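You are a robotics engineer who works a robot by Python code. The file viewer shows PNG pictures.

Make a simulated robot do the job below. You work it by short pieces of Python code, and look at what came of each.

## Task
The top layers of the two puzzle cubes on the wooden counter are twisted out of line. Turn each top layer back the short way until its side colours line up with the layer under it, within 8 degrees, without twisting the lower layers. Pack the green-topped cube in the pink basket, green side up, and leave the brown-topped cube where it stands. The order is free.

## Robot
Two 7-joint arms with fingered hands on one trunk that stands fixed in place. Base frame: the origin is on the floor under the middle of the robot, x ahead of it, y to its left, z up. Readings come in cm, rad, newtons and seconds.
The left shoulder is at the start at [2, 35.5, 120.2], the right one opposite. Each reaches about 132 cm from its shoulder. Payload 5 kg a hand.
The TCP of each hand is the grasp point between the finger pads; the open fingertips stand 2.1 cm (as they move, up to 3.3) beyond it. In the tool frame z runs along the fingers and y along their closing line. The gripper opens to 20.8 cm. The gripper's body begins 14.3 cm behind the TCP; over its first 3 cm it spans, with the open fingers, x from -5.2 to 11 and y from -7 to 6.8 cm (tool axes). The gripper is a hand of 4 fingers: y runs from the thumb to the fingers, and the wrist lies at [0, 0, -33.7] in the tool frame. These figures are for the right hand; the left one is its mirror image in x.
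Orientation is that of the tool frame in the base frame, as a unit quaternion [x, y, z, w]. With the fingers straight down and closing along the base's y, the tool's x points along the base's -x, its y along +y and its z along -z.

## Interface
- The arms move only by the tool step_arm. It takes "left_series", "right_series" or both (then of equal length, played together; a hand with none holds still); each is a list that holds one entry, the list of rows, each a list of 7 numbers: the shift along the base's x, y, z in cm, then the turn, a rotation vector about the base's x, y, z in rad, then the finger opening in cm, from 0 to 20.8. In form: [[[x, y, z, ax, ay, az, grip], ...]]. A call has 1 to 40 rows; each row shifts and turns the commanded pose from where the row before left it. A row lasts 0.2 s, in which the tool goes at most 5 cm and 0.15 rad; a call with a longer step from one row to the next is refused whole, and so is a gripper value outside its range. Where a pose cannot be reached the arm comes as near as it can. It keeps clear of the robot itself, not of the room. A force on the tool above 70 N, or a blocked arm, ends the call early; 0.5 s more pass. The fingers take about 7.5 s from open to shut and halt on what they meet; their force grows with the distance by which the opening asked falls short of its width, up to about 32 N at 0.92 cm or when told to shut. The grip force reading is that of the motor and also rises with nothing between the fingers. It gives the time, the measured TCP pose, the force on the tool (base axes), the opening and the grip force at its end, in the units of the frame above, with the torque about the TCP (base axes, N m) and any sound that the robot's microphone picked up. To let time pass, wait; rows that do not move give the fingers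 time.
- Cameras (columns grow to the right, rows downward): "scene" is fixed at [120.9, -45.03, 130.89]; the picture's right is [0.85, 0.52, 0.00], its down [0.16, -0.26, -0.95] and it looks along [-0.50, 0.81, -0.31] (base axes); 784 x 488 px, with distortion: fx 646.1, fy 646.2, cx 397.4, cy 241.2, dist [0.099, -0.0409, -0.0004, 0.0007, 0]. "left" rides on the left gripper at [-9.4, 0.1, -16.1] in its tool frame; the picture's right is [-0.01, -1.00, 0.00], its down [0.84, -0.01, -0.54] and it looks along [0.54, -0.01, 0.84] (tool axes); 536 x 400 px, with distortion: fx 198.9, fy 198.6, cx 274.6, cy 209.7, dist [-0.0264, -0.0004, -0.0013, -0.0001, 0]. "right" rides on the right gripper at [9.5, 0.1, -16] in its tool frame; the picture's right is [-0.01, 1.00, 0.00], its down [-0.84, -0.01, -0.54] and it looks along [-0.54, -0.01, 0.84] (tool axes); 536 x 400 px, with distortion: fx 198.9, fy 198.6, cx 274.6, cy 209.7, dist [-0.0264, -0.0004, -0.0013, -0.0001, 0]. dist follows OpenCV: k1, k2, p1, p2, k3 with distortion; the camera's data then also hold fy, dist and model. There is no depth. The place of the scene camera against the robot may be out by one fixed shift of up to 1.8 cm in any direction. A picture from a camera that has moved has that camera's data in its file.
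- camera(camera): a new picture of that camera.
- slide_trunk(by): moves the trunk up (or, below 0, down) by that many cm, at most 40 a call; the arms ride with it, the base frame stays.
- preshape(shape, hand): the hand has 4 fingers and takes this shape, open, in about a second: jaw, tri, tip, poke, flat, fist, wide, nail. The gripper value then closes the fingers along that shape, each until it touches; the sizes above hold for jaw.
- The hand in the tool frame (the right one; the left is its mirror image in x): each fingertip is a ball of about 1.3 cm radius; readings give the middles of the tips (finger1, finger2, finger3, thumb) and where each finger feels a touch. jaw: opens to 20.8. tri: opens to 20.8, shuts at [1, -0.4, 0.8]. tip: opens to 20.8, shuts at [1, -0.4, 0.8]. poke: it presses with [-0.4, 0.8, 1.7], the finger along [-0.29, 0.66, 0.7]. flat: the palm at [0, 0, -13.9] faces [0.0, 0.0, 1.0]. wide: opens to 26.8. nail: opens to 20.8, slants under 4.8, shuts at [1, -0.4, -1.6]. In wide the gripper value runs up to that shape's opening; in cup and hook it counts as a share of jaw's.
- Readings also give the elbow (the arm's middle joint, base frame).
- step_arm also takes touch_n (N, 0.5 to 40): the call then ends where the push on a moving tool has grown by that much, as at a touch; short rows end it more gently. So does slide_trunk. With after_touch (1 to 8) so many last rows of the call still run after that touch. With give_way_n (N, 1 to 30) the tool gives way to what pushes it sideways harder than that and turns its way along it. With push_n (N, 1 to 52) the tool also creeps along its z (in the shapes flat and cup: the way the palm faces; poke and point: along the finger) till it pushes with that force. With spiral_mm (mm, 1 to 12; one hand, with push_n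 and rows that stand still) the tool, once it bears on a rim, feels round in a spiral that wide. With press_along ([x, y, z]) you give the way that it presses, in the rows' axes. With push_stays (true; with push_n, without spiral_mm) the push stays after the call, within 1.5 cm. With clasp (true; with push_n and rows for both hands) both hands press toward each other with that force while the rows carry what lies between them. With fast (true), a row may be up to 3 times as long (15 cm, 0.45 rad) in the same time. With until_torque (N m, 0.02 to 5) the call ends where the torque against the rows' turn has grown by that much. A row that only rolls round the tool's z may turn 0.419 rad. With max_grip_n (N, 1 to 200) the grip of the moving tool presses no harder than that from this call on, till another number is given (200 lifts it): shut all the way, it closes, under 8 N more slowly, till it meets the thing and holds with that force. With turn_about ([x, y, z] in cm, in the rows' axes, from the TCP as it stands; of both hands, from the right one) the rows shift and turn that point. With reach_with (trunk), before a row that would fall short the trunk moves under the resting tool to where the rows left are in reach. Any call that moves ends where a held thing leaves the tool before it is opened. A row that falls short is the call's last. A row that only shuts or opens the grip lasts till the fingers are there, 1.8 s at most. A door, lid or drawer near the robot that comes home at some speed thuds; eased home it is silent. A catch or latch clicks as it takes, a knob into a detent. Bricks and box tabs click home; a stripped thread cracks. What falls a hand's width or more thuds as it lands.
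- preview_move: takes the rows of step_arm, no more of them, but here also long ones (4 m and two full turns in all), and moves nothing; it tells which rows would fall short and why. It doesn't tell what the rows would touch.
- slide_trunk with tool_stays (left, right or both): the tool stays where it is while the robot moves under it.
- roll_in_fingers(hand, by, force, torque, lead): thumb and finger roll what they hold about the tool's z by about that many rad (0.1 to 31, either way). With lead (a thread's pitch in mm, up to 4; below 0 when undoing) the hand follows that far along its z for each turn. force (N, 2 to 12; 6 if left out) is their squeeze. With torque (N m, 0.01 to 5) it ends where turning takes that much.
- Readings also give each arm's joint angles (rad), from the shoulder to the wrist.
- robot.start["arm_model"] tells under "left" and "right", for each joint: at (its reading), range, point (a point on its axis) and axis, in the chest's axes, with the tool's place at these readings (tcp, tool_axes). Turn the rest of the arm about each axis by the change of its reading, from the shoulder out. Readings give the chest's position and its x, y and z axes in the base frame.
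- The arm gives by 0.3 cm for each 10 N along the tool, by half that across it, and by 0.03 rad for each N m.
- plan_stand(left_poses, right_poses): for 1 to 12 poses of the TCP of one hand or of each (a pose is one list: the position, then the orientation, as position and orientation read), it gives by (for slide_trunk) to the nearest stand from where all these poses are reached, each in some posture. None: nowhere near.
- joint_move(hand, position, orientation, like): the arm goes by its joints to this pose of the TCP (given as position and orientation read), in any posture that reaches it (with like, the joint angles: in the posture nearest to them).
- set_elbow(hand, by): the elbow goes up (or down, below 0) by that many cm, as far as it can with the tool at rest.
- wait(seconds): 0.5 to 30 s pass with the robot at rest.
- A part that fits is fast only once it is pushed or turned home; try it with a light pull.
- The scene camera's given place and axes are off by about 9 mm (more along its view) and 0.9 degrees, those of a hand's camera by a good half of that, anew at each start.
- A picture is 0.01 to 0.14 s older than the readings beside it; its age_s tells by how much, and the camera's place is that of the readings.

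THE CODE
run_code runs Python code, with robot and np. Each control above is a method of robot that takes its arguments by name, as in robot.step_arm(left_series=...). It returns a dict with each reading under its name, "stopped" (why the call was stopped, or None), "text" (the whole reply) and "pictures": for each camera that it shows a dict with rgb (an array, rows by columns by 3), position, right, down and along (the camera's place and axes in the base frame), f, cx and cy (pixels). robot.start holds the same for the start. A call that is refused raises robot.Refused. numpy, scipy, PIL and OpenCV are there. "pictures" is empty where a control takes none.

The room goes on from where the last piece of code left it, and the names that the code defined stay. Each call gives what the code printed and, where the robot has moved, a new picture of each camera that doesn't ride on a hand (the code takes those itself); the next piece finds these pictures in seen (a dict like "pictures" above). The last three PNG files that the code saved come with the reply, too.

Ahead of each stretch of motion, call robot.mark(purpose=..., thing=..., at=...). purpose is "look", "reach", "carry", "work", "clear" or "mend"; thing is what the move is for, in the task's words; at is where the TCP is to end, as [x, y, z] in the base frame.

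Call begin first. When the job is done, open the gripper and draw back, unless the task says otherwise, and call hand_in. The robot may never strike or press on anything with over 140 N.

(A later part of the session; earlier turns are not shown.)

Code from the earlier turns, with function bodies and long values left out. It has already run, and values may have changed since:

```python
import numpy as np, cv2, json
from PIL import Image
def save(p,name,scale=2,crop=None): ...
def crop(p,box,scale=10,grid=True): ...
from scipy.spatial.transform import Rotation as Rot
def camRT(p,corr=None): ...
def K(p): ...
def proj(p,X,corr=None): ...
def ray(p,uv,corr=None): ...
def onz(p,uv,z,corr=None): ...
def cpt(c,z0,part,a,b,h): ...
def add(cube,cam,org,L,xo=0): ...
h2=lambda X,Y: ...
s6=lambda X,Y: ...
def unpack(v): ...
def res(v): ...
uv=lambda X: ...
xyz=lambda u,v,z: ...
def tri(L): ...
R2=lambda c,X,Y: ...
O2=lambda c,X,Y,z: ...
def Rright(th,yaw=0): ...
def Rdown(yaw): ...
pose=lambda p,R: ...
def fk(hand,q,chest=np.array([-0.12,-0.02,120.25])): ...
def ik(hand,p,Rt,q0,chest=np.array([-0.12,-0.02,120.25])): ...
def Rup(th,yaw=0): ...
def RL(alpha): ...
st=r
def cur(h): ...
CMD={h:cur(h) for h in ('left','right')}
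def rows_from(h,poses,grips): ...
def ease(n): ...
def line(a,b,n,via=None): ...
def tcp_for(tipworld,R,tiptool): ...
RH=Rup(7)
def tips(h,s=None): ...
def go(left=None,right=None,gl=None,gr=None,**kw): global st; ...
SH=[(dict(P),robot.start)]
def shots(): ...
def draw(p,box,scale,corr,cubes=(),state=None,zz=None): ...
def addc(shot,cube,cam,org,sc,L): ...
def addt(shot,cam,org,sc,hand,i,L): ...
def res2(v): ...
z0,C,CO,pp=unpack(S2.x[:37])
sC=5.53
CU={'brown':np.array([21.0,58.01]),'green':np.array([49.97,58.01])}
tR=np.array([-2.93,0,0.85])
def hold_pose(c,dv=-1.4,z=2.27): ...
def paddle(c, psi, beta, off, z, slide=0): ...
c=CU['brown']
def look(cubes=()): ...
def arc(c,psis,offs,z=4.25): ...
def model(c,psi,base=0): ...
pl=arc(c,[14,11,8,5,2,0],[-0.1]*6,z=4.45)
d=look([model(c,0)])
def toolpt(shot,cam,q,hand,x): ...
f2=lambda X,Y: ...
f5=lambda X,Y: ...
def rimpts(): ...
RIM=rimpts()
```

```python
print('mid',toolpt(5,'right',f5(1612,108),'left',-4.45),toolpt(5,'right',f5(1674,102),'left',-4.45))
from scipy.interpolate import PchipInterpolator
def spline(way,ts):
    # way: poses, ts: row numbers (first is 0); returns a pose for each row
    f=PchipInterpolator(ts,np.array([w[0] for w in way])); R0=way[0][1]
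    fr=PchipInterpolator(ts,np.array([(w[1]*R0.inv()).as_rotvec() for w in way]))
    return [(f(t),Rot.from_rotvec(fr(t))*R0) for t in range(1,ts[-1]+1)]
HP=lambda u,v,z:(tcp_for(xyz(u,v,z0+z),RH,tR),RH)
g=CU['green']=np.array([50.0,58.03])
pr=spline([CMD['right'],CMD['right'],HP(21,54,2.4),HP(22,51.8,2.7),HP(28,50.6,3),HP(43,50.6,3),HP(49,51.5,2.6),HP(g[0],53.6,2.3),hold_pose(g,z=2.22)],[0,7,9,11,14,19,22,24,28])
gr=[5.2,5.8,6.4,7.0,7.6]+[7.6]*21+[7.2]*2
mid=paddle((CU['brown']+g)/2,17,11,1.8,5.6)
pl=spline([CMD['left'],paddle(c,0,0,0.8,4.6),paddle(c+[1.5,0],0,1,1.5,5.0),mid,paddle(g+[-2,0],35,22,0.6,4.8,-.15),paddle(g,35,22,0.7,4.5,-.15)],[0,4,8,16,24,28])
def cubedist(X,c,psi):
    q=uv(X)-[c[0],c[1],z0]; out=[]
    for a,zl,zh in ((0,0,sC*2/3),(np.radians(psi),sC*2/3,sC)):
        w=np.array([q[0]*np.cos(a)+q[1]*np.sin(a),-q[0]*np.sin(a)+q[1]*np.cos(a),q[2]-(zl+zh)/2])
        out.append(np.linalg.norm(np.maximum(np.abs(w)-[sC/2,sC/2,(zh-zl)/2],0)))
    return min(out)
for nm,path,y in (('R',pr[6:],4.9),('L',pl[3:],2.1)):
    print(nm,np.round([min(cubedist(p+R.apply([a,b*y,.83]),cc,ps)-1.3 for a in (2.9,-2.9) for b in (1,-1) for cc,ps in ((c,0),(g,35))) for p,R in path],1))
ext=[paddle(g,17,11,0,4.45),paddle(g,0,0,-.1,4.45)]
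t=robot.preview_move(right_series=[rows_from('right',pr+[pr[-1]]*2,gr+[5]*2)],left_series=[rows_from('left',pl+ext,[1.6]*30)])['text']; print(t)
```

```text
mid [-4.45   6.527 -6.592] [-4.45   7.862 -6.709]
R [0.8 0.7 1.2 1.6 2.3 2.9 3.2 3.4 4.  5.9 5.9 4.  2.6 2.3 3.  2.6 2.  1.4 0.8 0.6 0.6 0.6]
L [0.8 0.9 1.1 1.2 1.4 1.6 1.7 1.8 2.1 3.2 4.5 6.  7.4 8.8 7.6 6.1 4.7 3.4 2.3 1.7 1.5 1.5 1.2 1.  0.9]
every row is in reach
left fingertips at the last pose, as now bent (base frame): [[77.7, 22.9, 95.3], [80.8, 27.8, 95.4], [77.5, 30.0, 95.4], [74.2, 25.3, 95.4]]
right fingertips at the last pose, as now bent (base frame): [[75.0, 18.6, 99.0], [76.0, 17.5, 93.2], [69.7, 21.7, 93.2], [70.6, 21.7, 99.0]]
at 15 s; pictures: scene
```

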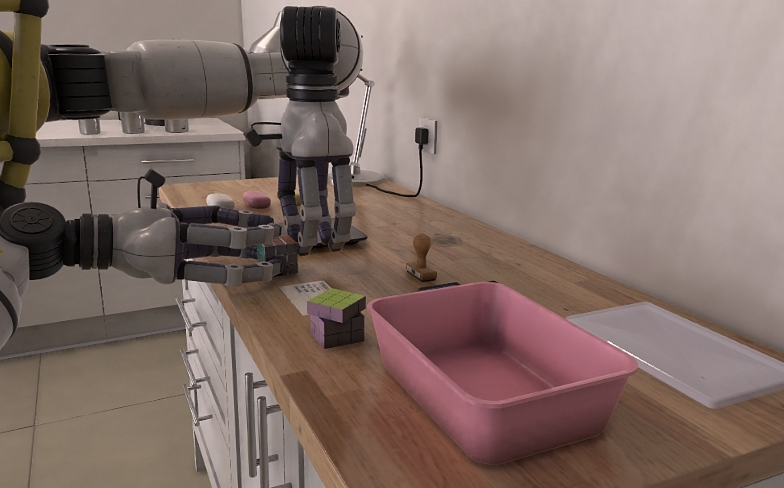

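```python
robot.mark(purpose='clear',thing='brown-topped cube',at=[float(a) for a in paddle(c,0,0,0.9,4.6)[0]])
go(left=line(CMD['left'],paddle(c,0,0,0.9,4.6),5),right=[CMD['right']]*5,gr=[5.2,5.8,6.4,7.0,7.6])
if st['right_grip_width']>7.2 and not st['stopped']:
    pr=spline([CMD['right'],HP(21,54,2.4),HP(22,51.8,2.7),HP(28,50.6,3),HP(43,50.6,3),HP(49,51.5,2.6),HP(g[0],53.6,2.3),hold_pose(g,z=2.22)],[0,3,5,8,13,16,18,22])
    pl=spline([CMD['left'],paddle(c+[1.5,0],0,1,1.5,5.0),mid,paddle(g+[-2,0],35,22,0.6,4.8,-.15),paddle(g,35,22,0.7,4.5,-.15)],[0,3,11,18,22])
    robot.mark(purpose='reach',thing='lower layers of the green-topped cube',at=[float(a) for a in pr[-1][0]])
    go(left=pl,right=pr,gr=[7.6]*20+[7.2]*2)
d=look([model(g,35)])
Image.fromarray(draw(d['scene'],(240,215,420,360),7,CO['scene'],[model(c,0),model(g,35)],st)).save('s.png')
```

```text
clock: 16.7
left_position: [53.96, 43.44, 96.31]
left_orientation: [0.88, 0.475, -0.001, -0.002]
left_force: [0.3, 0.3, 0.0]
left_torque: [-0.02, 0.0, -0.01]
left_grip_width: 1.7
left_finger_force: 0.2
left_shape: jaw
left_fingertips: [[-2.89, 2.06, 0.95], [2.89, 2.05, 0.8], [2.8, -2.02, 0.79], [-2.9, -2.11, 0.81]]
left_joint angles: [1.646, 1.152, -1.435, 2.145, -1.433, 1.724, -2.717]
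left_elbow: [25.82, 80.7, 122.65]
right_position: [48.48, 35.16, 96.31]
right_orientation: [0.661, 0.355, 0.582, -0.314]
right_force: [-0.7, -0.6, -0.3]
right_torque: [0.01, -0.02, 0.01]
right_grip_width: 7.6
right_finger_force: 0.1
right_shape: tip
right_fingertips: [[2.91, 5.1, 0.77], [-2.9, 5.07, 0.87], [-2.93, -5.05, 0.87], [2.99, -5.09, 0.85]]
right_joint angles: [0.817, 0.089, -1.464, 2.11, -0.23, -0.979, 2.588]
right_elbow: [39.42, -36.39, 85.81]
left joints allow a turn about the tool's z of: [0.175, -5.76]
right joints allow a turn about the tool's z of: [1.745, -2.793]
trunk travel left (down, up): [-58.0, 4.1]
chest position: [-0.03, 0.06, 120.13]
chest axes: [[1.0, 0.0, -0.0007], [0.0, 1.0, 0.0], [0.0007, 0.0, 1.0]]
left err [ 0.079  0.082 -0.093] [0.003 0.004 0.004] tips uvz [[23.09, 63.12, 4.38], [23.06, 68.9, 4.53], [18.99, 68.8, 4.56], [18.92, 63.1, 4.54]]
right err [-0.008 -0.05   0.055] [-0.002  0.004  0.001] tips uvz [[26.12, 57.21, 8.12], [26.08, 56.58, 2.34], [15.96, 56.57, 2.33], [15.93, 57.29, 8.21]]
clock: 21.5
left_position: [74.52, 29.03, 96.17]
left_orientation: [0.775, 0.632, -0.001, -0.001]
left_force: [-0.3, -0.3, -0.2]
left_torque: [-0.01, -0.01, -0.01]
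left_grip_width: 1.7
left_finger_force: 0.1
left_shape: jaw
left_fingertips: [[-2.89, 2.06, 0.95], [2.89, 2.05, 0.8], [2.8, -2.02, 0.79], [-2.9, -2.11, 0.81]]
left_joint angles: [1.646, 0.674, -1.484, 1.604, -1.504, 1.705, -2.405]
left_elbow: [44.12, 64.68, 123.66]
right_position: [72.85, 19.46, 96.28]
right_orientation: [0.661, 0.355, 0.582, -0.314]
right_force: [0.1, -0.4, -0.2]
right_torque: [0.0, -0.01, 0.01]
right_grip_width: 7.28
right_finger_force: 0.0
right_shape: tip
right_fingertips: [[2.88, 4.82, 0.83], [-2.9, 4.8, 0.77], [-2.86, -4.79, 0.81], [3.0, -4.93, 0.88]]
right_joint angles: [0.997, 0.44, -1.325, 1.927, 0.108, -0.483, 2.536]
right_elbow: [42.43, -54.13, 94.9]
left joints allow a turn about the tool's z of: [0.524, -5.411]
right joints allow a turn about the tool's z of: [2.094, -6.283]
trunk travel left (down, up): [-58.0, 4.1]
chest position: [-0.03, 0.08, 120.15]
chest axes: [[1.0, 0.0, -0.0007], [0.0, 1.0, -0.0001], [0.0007, 0.0001, 1.0]]
left err [-0.019 -0.002 -0.133] [ 0.     0.003 -0.002] tips uvz [[49.11, 63.42, 4.24], [46.94, 68.78, 4.39], [43.2, 67.18, 4.41], [45.24, 61.86, 4.39]]
right err [0.168 0.24  0.075] [-0.002  0.004  0.001] tips uvz [[54.83, 57.63, 8.05], [54.8, 56.84, 2.32], [45.21, 56.87, 2.38], [45.08, 57.68, 8.18]]
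shot 6
at 21 s; pictures: scene, lr.png, s.png
```

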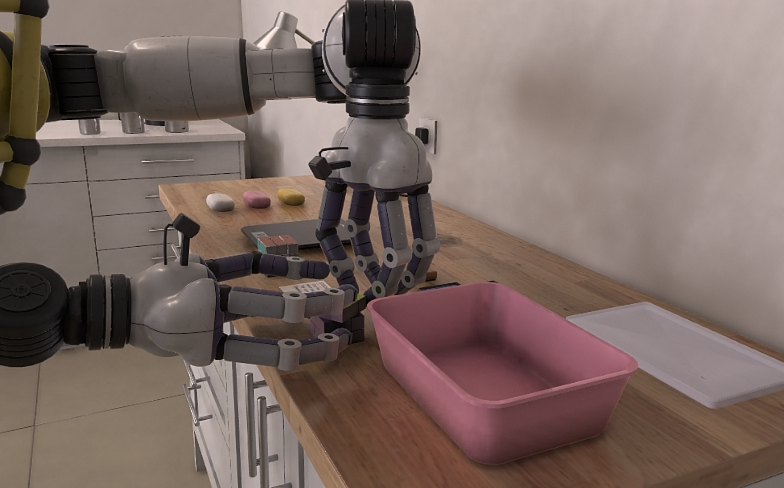

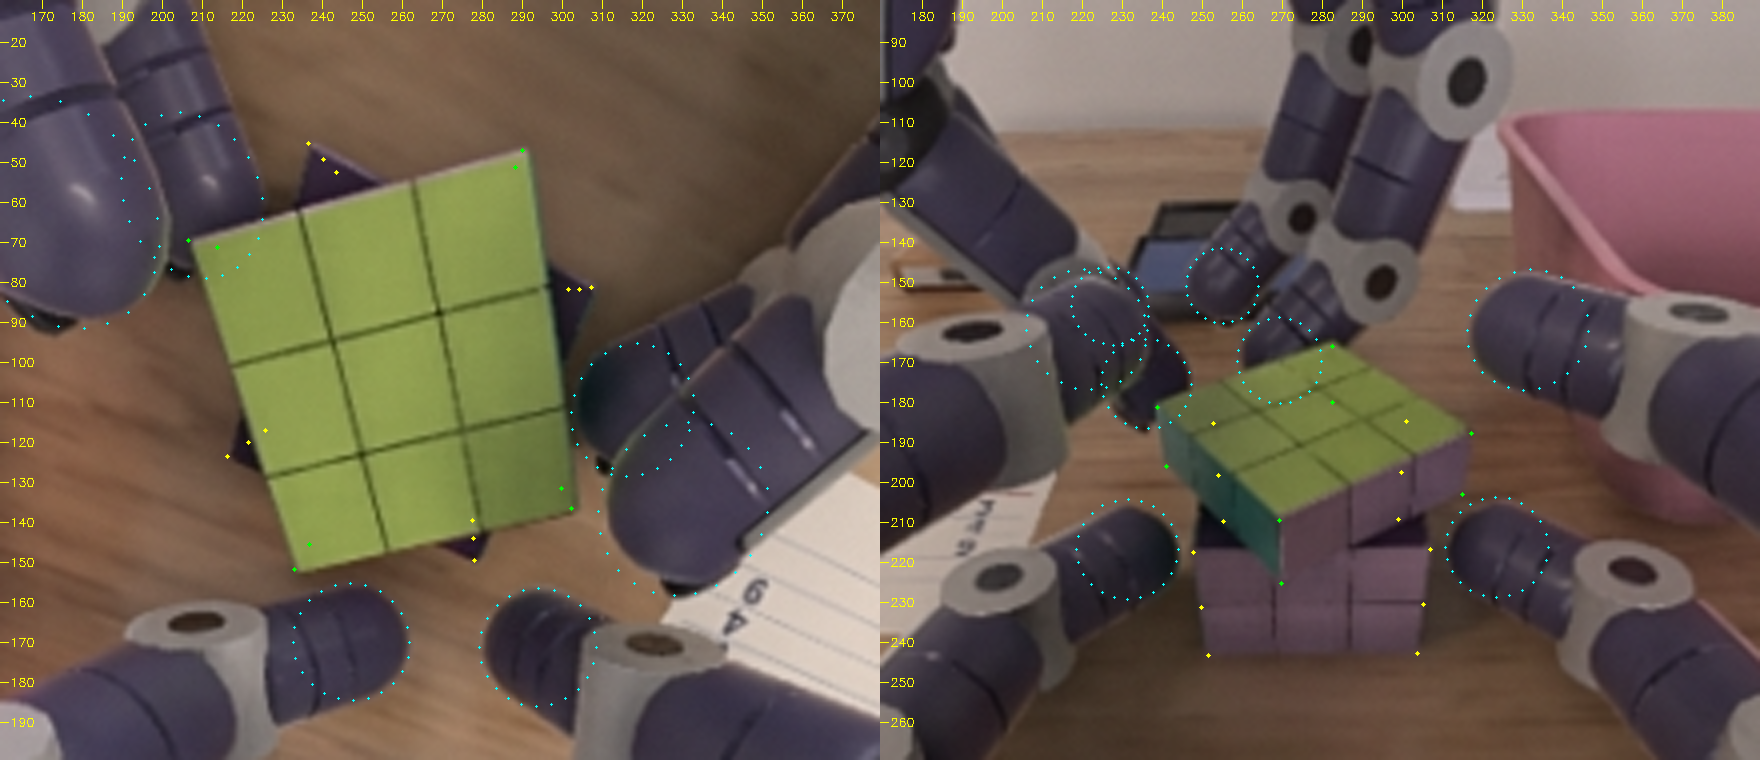

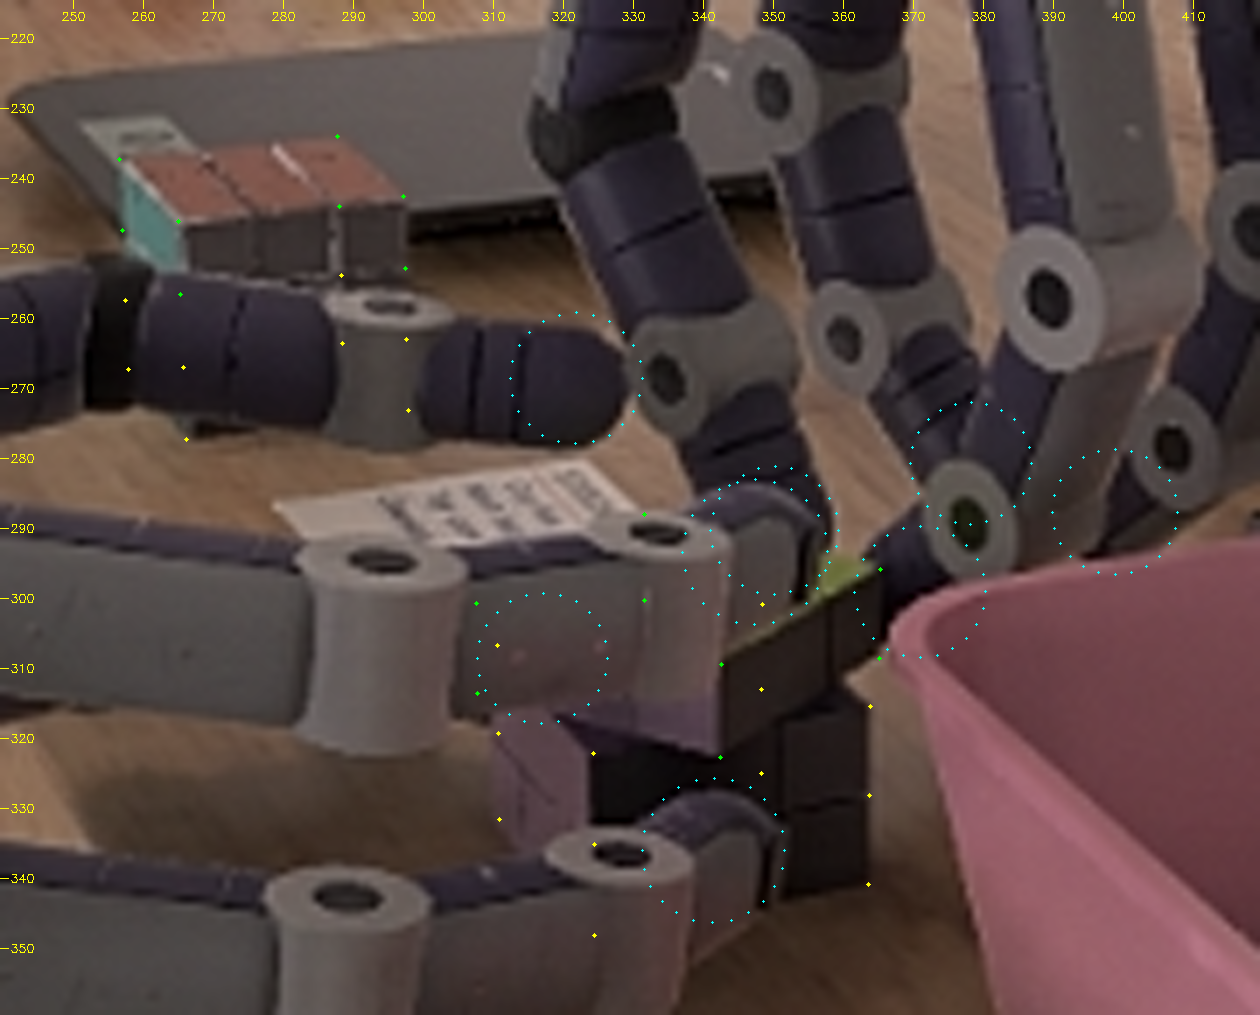

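```python
n=7
go(left=line(CMD['left'],paddle(g,35,22,0.3,4.5,-.15),n),right=[hold_pose(g,dv=-1.5,z=2.15)]*n,gr=[6.7,6.2,5.8,5.4,5.0,4.6,4.6])
if st['right_finger_force']>10 and not st['stopped']:
    psis=[35,32,29,26,23,20,17,14,11,8,5,2,0]
    pl=[paddle(g,p,p*22/35,0 if p==35 else -0.1,4.5,-.15) for p in psis]
    robot.mark(purpose='work',thing='top layer of the green-topped cube',at=[float(a) for a in pl[-1][0]])
    go(left=pl,touch_n=12)
d=look([model(g,0)])
Image.fromarray(draw(d['scene'],(280,240,440,360),7,CO['scene'],[model(g,0)])).save('s.png')
```

```text
clock: 24.1
left_position: [74.51, 28.71, 96.17]
left_orientation: [0.775, 0.632, 0.0, -0.001]
left_force: [-0.1, -1.2, -0.1]
left_torque: [0.01, 0.03, 0.02]
left_grip_width: 1.7
left_finger_force: 0.2
left_shape: jaw
left_fingertips: [[-2.89, 2.06, 0.95], [2.89, 2.05, 0.8], [2.8, -2.02, 0.79], [-2.9, -2.11, 0.81]]
left_joint angles: [1.646, 0.668, -1.482, 1.604, -1.506, 1.703, -2.4]
left_elbow: [44.15, 64.21, 123.41]
right_position: [72.72, 19.3, 96.17]
right_orientation: [0.661, 0.355, 0.582, -0.314]
right_force: [0.9, 0.0, -0.6]
right_torque: [0.04, 0.02, 0.01]
right_grip_width: 4.6
right_finger_force: 0.1
right_shape: tip
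right_fingertips: [[2.94, 3.58, 0.79], [-2.96, 3.86, 0.84], [-2.9, -3.92, 0.89], [2.9, -3.6, 0.77]]
right_touch: [-, [-2.97, 2.77, 0.85], [-2.99, -2.76, 0.9], -]
right_joint angles: [0.993, 0.44, -1.325, 1.93, 0.108, -0.483, 2.534]
right_elbow: [42.19, -53.99, 94.82]
left joints allow a turn about the tool's z of: [0.524, -5.411]
right joints allow a turn about the tool's z of: [2.094, -6.283]
trunk travel left (down, up): [-58.0, 4.1]
chest position: [-0.03, 0.07, 120.16]
chest axes: [[1.0, 0.0, -0.0007], [0.0, 1.0, 0.0], [0.0007, 0.0, 1.0]]
left err [ 0.05   0.07  -0.133] [ 0.002  0.001 -0.002] tips uvz [[49.27, 63.15, 4.24], [47.11, 68.51, 4.4], [43.37, 66.91, 4.41], [45.41, 61.59, 4.39]]
right err [0.093 0.163 0.035] [-0.002  0.004  0.001] tips uvz [[53.57, 57.39, 8.01], [53.84, 56.7, 2.15], [46.06, 56.74, 2.22], [46.39, 57.35, 7.98]]
shot 7
at 24 s; pictures: scene, lr.png, s.png
```

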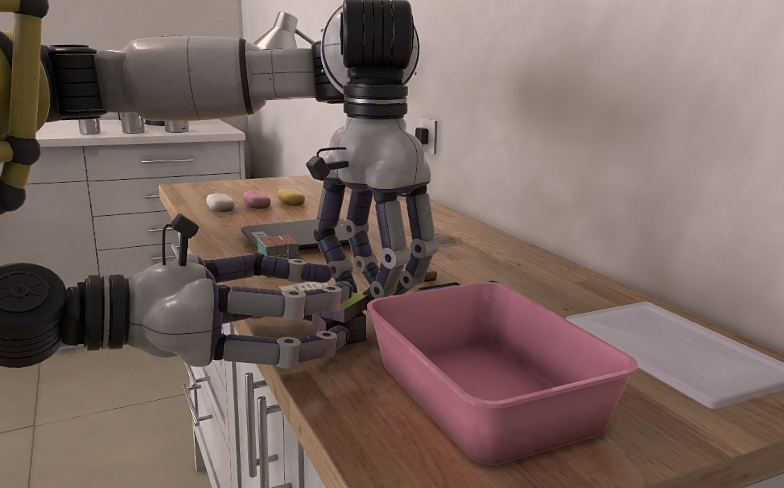

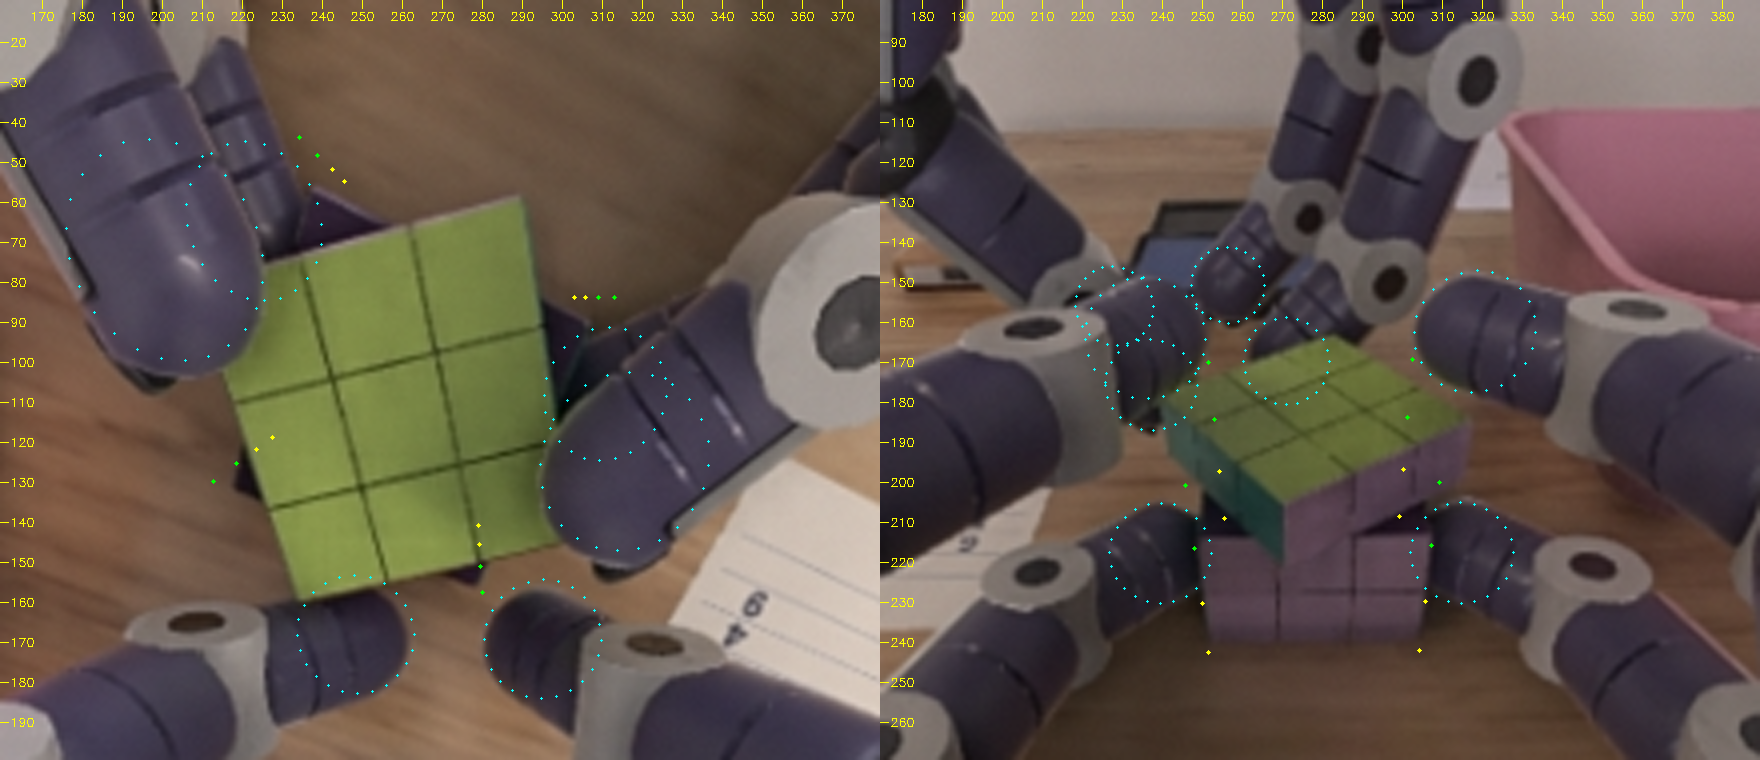

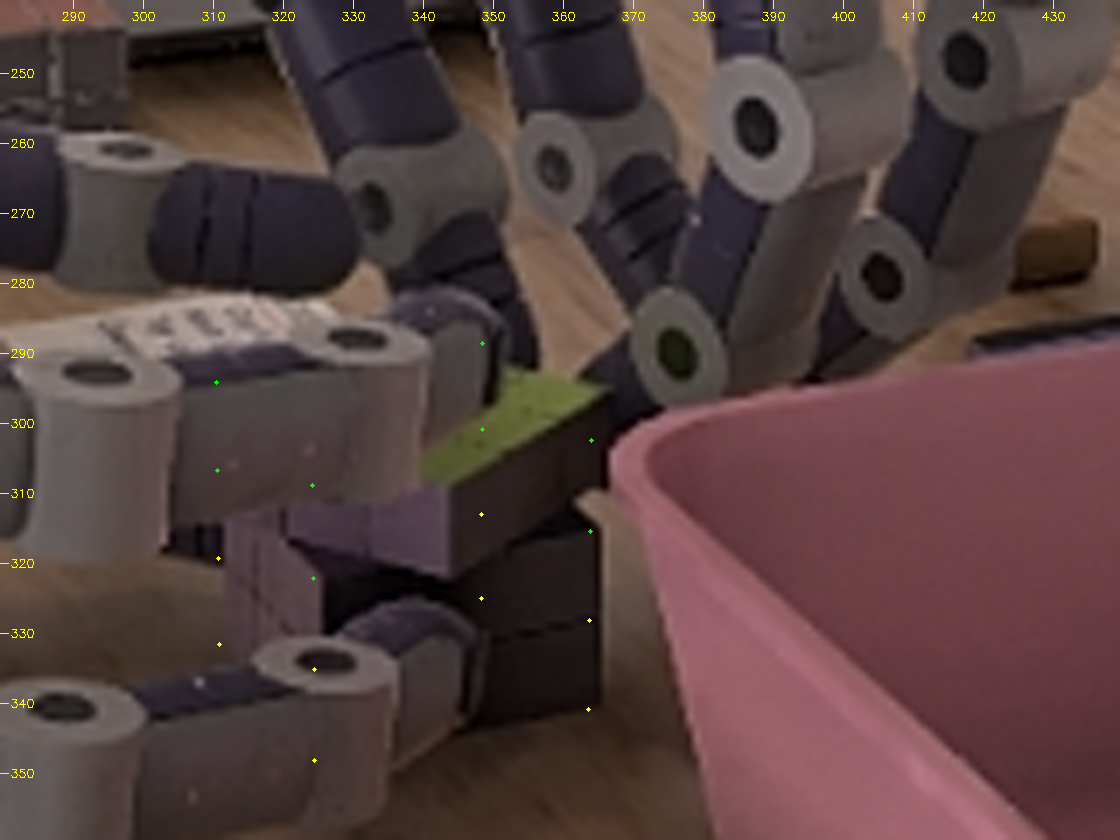

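```python
go(right=[CMD['right']]*3,gr=[4.2,4.0,4.0],max_grip_n=20)
g=np.array([50.0,58.27])
d=look([model(g,35)])
```

```text
clock: 25.4
left_position: [74.51, 28.71, 96.17]
left_orientation: [0.775, 0.632, 0.0, -0.001]
left_force: [0.1, -0.9, -0.6]
left_mean force: [0.07, -0.07, 0.06]
left_torque: [-0.01, 0.05, 0.02]
left_grip_width: 1.7
left_finger_force: 0.1
left_shape: jaw
left_fingertips: [[-2.89, 2.06, 0.95], [2.89, 2.05, 0.8], [2.8, -2.02, 0.79], [-2.9, -2.11, 0.81]]
left_joint angles: [1.646, 0.668, -1.482, 1.604, -1.506, 1.703, -2.4]
left_elbow: [44.15, 64.21, 123.41]
right_position: [72.69, 19.29, 96.18]
right_orientation: [0.661, 0.355, 0.582, -0.314]
right_force: [0.0, 0.4, 0.2]
right_mean force: [0.2, -0.03, 0.8]
right_torque: [-0.01, -0.01, -0.02]
right_grip_width: 4.12
right_finger_force: 0.0
right_shape: tip
right_fingertips: [[2.89, 3.28, 0.79], [-2.91, 3.89, 1.01], [-2.93, -3.85, 0.88], [2.88, -3.39, 0.82]]
right_touch: [-, [-2.99, 2.83, 1.02], [-3.0, -2.76, 1.07], -]
right_joint angles: [0.993, 0.442, -1.325, 1.93, 0.108, -0.485, 2.534]
right_elbow: [42.19, -53.99, 94.82]
right joints allow a turn about the tool's z of: [2.094, -6.283]
trunk travel left (down, up): [-58.0, 4.1]
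chest position: [-0.04, 0.07, 120.16]
chest axes: [[1.0, 0.0, -0.0007], [0.0, 1.0, 0.0], [0.0007, 0.0, 1.0]]
left err [ 0.05   0.07  -0.133] [ 0.002  0.001 -0.002] tips uvz [[49.27, 63.15, 4.24], [47.11, 68.51, 4.4], [43.37, 66.91, 4.41], [45.41, 61.59, 4.39]]
right err [0.063 0.153 0.045] [-0.002  0.004  0.001] tips uvz [[53.25, 57.36, 7.97], [53.85, 56.85, 2.19], [46.11, 56.71, 2.2], [46.58, 57.38, 7.97]]
shot 8
at 25 s; pictures: scene, lr.png
```

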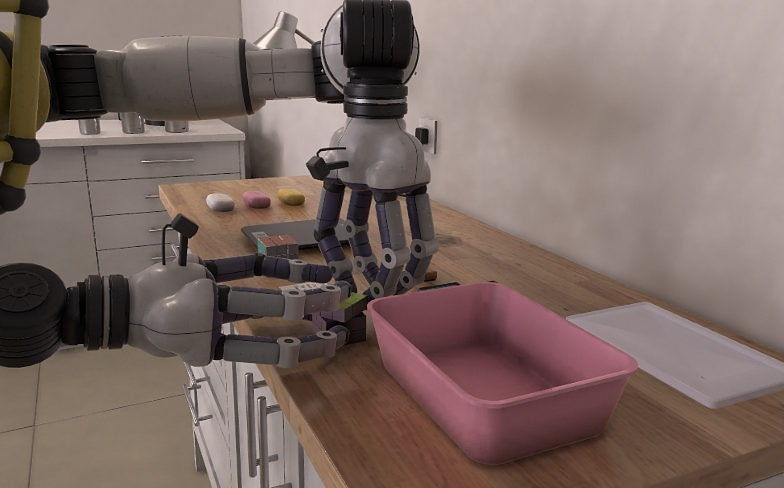

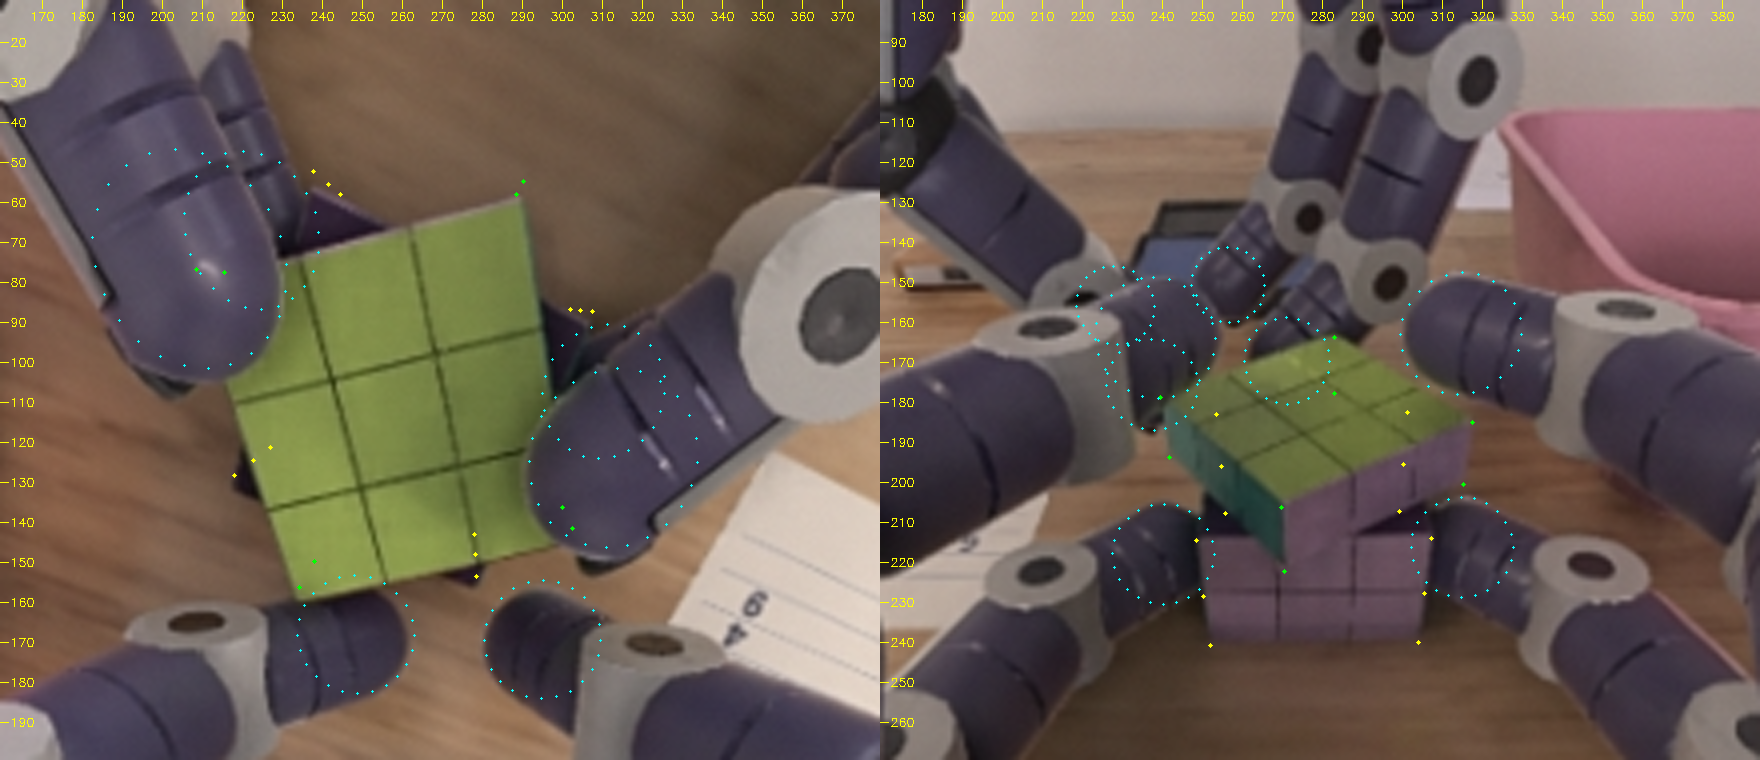

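```python
g=np.array([50.0,58.3])
pl=[paddle(g,p,p*22/35,-0.08,4.55,-.15) for p in [33,30,27,24,21,18]]
robot.mark(purpose='work',thing='top layer of the green-topped cube',at=[float(a) for a in paddle(g,0,0,-.1,4.55,-.15)[0]])
go(left=pl,touch_n=10)
d=look([model(g,18)])
Image.fromarray(draw(d['scene'],(280,240,440,360),7,CO['scene'],[model(g,18)])).save('s.png')
```

```text
clock: 27.1
left_position: [76.12, 27.85, 96.38]
left_orientation: [0.828, 0.56, -0.001, -0.003]
left_force: [0.8, 0.9, 0.3]
left_torque: [0.0, 0.01, -0.01]
left_grip_width: 1.7
left_finger_force: 0.0
left_shape: jaw
left_fingertips: [[-2.89, 2.06, 0.95], [2.89, 2.05, 0.8], [2.8, -2.02, 0.79], [-2.9, -2.11, 0.81]]
left_joint angles: [1.642, 0.632, -1.48, 1.546, -1.513, 1.71, -2.602]
left_elbow: [45.26, 62.34, 123.57]
right_position: [72.68, 19.28, 96.18]
right_orientation: [0.661, 0.355, 0.582, -0.314]
right_force: [0.1, -0.5, 0.9]
right_torque: [-0.01, -0.03, -0.01]
right_grip_width: 4.12
right_finger_force: 0.0
right_shape: tip
right_fingertips: [[2.89, 3.28, 0.79], [-2.9, 3.74, 0.9], [-2.88, -3.74, 0.89], [2.88, -3.39, 0.82]]
right_touch: [-, [-3.01, 2.75, 0.92], [-3.0, -2.76, 0.92], -]
right_joint angles: [0.993, 0.442, -1.325, 1.93, 0.108, -0.485, 2.534]
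right_elbow: [42.19, -53.99, 94.82]
left joints allow a turn about the tool's z of: [0.349, -5.585]
trunk travel left (down, up): [-58.0, 4.1]
chest position: [-0.04, 0.07, 120.16]
chest axes: [[1.0, 0.0, -0.0006], [0.0, 1.0, 0.0], [0.0006, 0.0, 1.0]]
left err [-0.02  -0.028  0.027] [0.004 0.005 0.006] tips uvz [[50.7, 62.82, 4.44], [49.52, 68.48, 4.6], [45.56, 67.57, 4.63], [46.62, 61.97, 4.6]]
right err [0.053 0.143 0.045] [-0.002  0.004  0.001] tips uvz [[53.25, 57.34, 7.97], [53.7, 56.73, 2.21], [46.22, 56.71, 2.25], [46.58, 57.36, 7.97]]
shot 9
at 27 s; pictures: scene, lr.png, s.png
```

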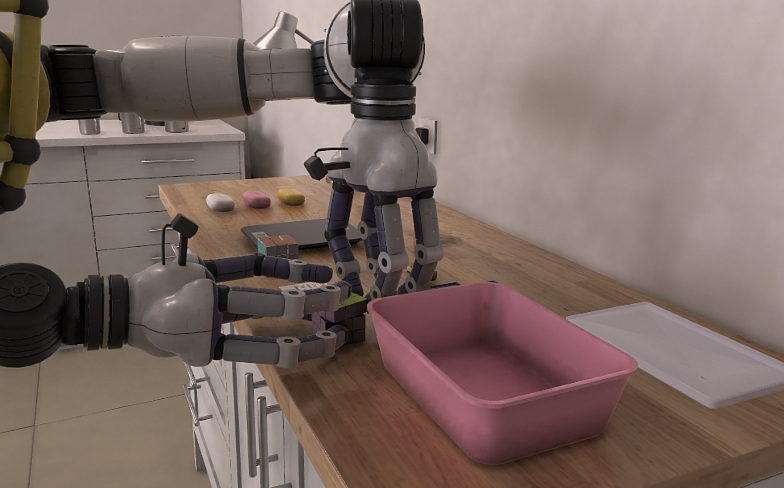

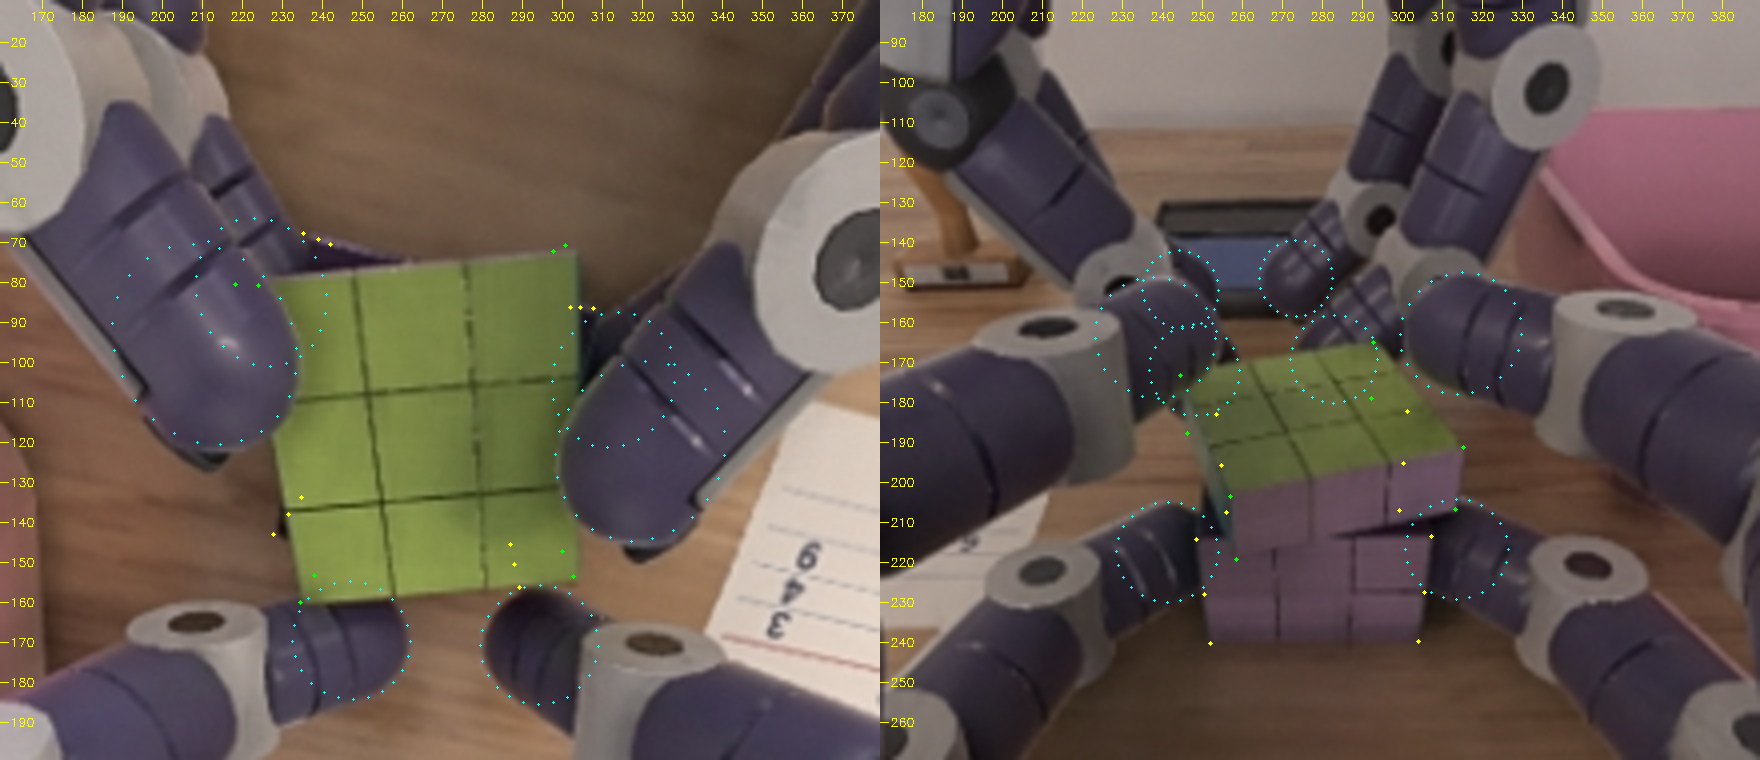

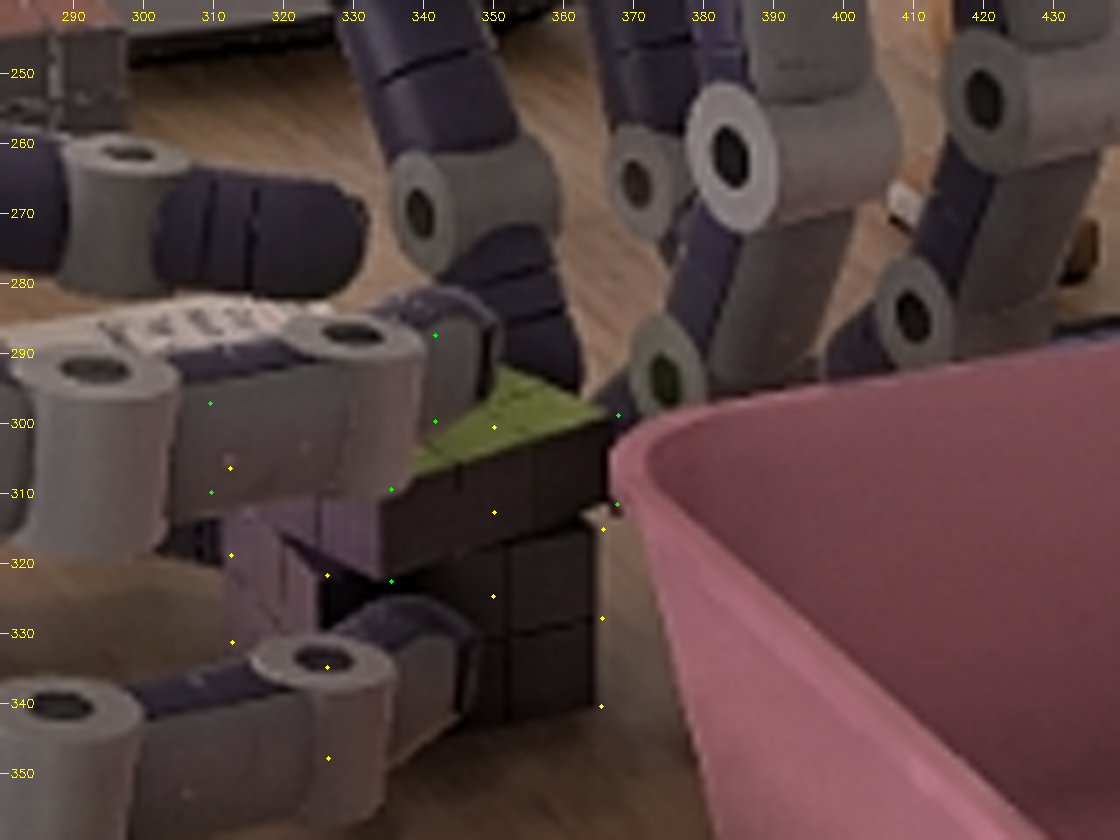

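```python
g=np.array([50.0,58.23])
pl=[paddle(g,p,p*22/35,-0.1,4.5,-.15) for p in [15,12,9,6,3,0]]
go(left=pl,touch_n=10)
d=look([model(g,0)])
Image.fromarray(draw(d['scene'],(280,240,440,360),7,CO['scene'],[model(g,0)])).save('s.png')
im=crop(d['left'],(0,0,536,400),2,False)
for q in proj(d['left'],RIM,CO['left']):
    if np.abs(q).max()<600: cv2.circle(im,(int(q[0]*2+1),int(q[1]*2+1)),1,(0,255,0),-1)
Image.fromarray(im).save('l.png')
```

```text
clock: 28.8
left_position: [77.58, 26.78, 96.23]
left_orientation: [0.88, 0.474, 0.002, -0.002]
left_force: [-0.3, 0.7, -0.6]
left_torque: [0.01, -0.05, 0.0]
left_grip_width: 1.49
left_finger_force: 0.0
left_shape: jaw
left_fingertips: [[-2.89, 2.06, 0.95], [2.89, 2.05, 0.8], [2.8, -2.02, 0.79], [-2.86, -2.08, 0.95]]
left_touch: [-, -, -, [-4.21, -2.42, 0.14]]
left_joint angles: [1.639, 0.6, -1.478, 1.506, -1.527, 1.707, -2.813]
left_elbow: [46.11, 61.43, 123.47]
right_position: [72.66, 19.24, 96.08]
right_orientation: [0.661, 0.355, 0.582, -0.314]
right_force: [0.4, -0.9, -0.7]
right_torque: [-0.03, 0.01, -0.01]
right_grip_width: 4.12
right_finger_force: 0.1
right_shape: tip
right_fingertips: [[2.89, 3.28, 0.79], [-2.9, 3.74, 0.9], [-2.91, -3.73, 0.94], [2.88, -3.39, 0.82]]
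right_touch: [-, [-2.97, 2.83, 0.85], [-3.02, -2.87, 0.94], -]
right_joint angles: [0.993, 0.442, -1.325, 1.932, 0.108, -0.485, 2.534]
right_elbow: [42.29, -54.06, 95.01]
left joints allow a turn about the tool's z of: [0.175, -5.76]
trunk travel left (down, up): [-58.0, 4.1]
chest position: [-0.04, 0.07, 120.16]
chest axes: [[1.0, 0.0, -0.0006], [0.0, 1.0, 0.0], [0.0006, 0.0, 1.0]]
left err [ 0.071 -0.004 -0.073] [ 0.005 -0.002  0.002] tips uvz [[51.98, 62.27, 4.29], [51.95, 68.05, 4.47], [47.88, 67.95, 4.49], [47.84, 62.29, 4.29]]
right err [ 0.033  0.103 -0.055] [-0.002  0.004  0.001] tips uvz [[53.25, 57.3, 7.87], [53.7, 56.68, 2.11], [46.23, 56.71, 2.11], [46.58, 57.32, 7.87]]
shot 10
at 29 s; pictures: scene, lr.png, s.png, l.png
```

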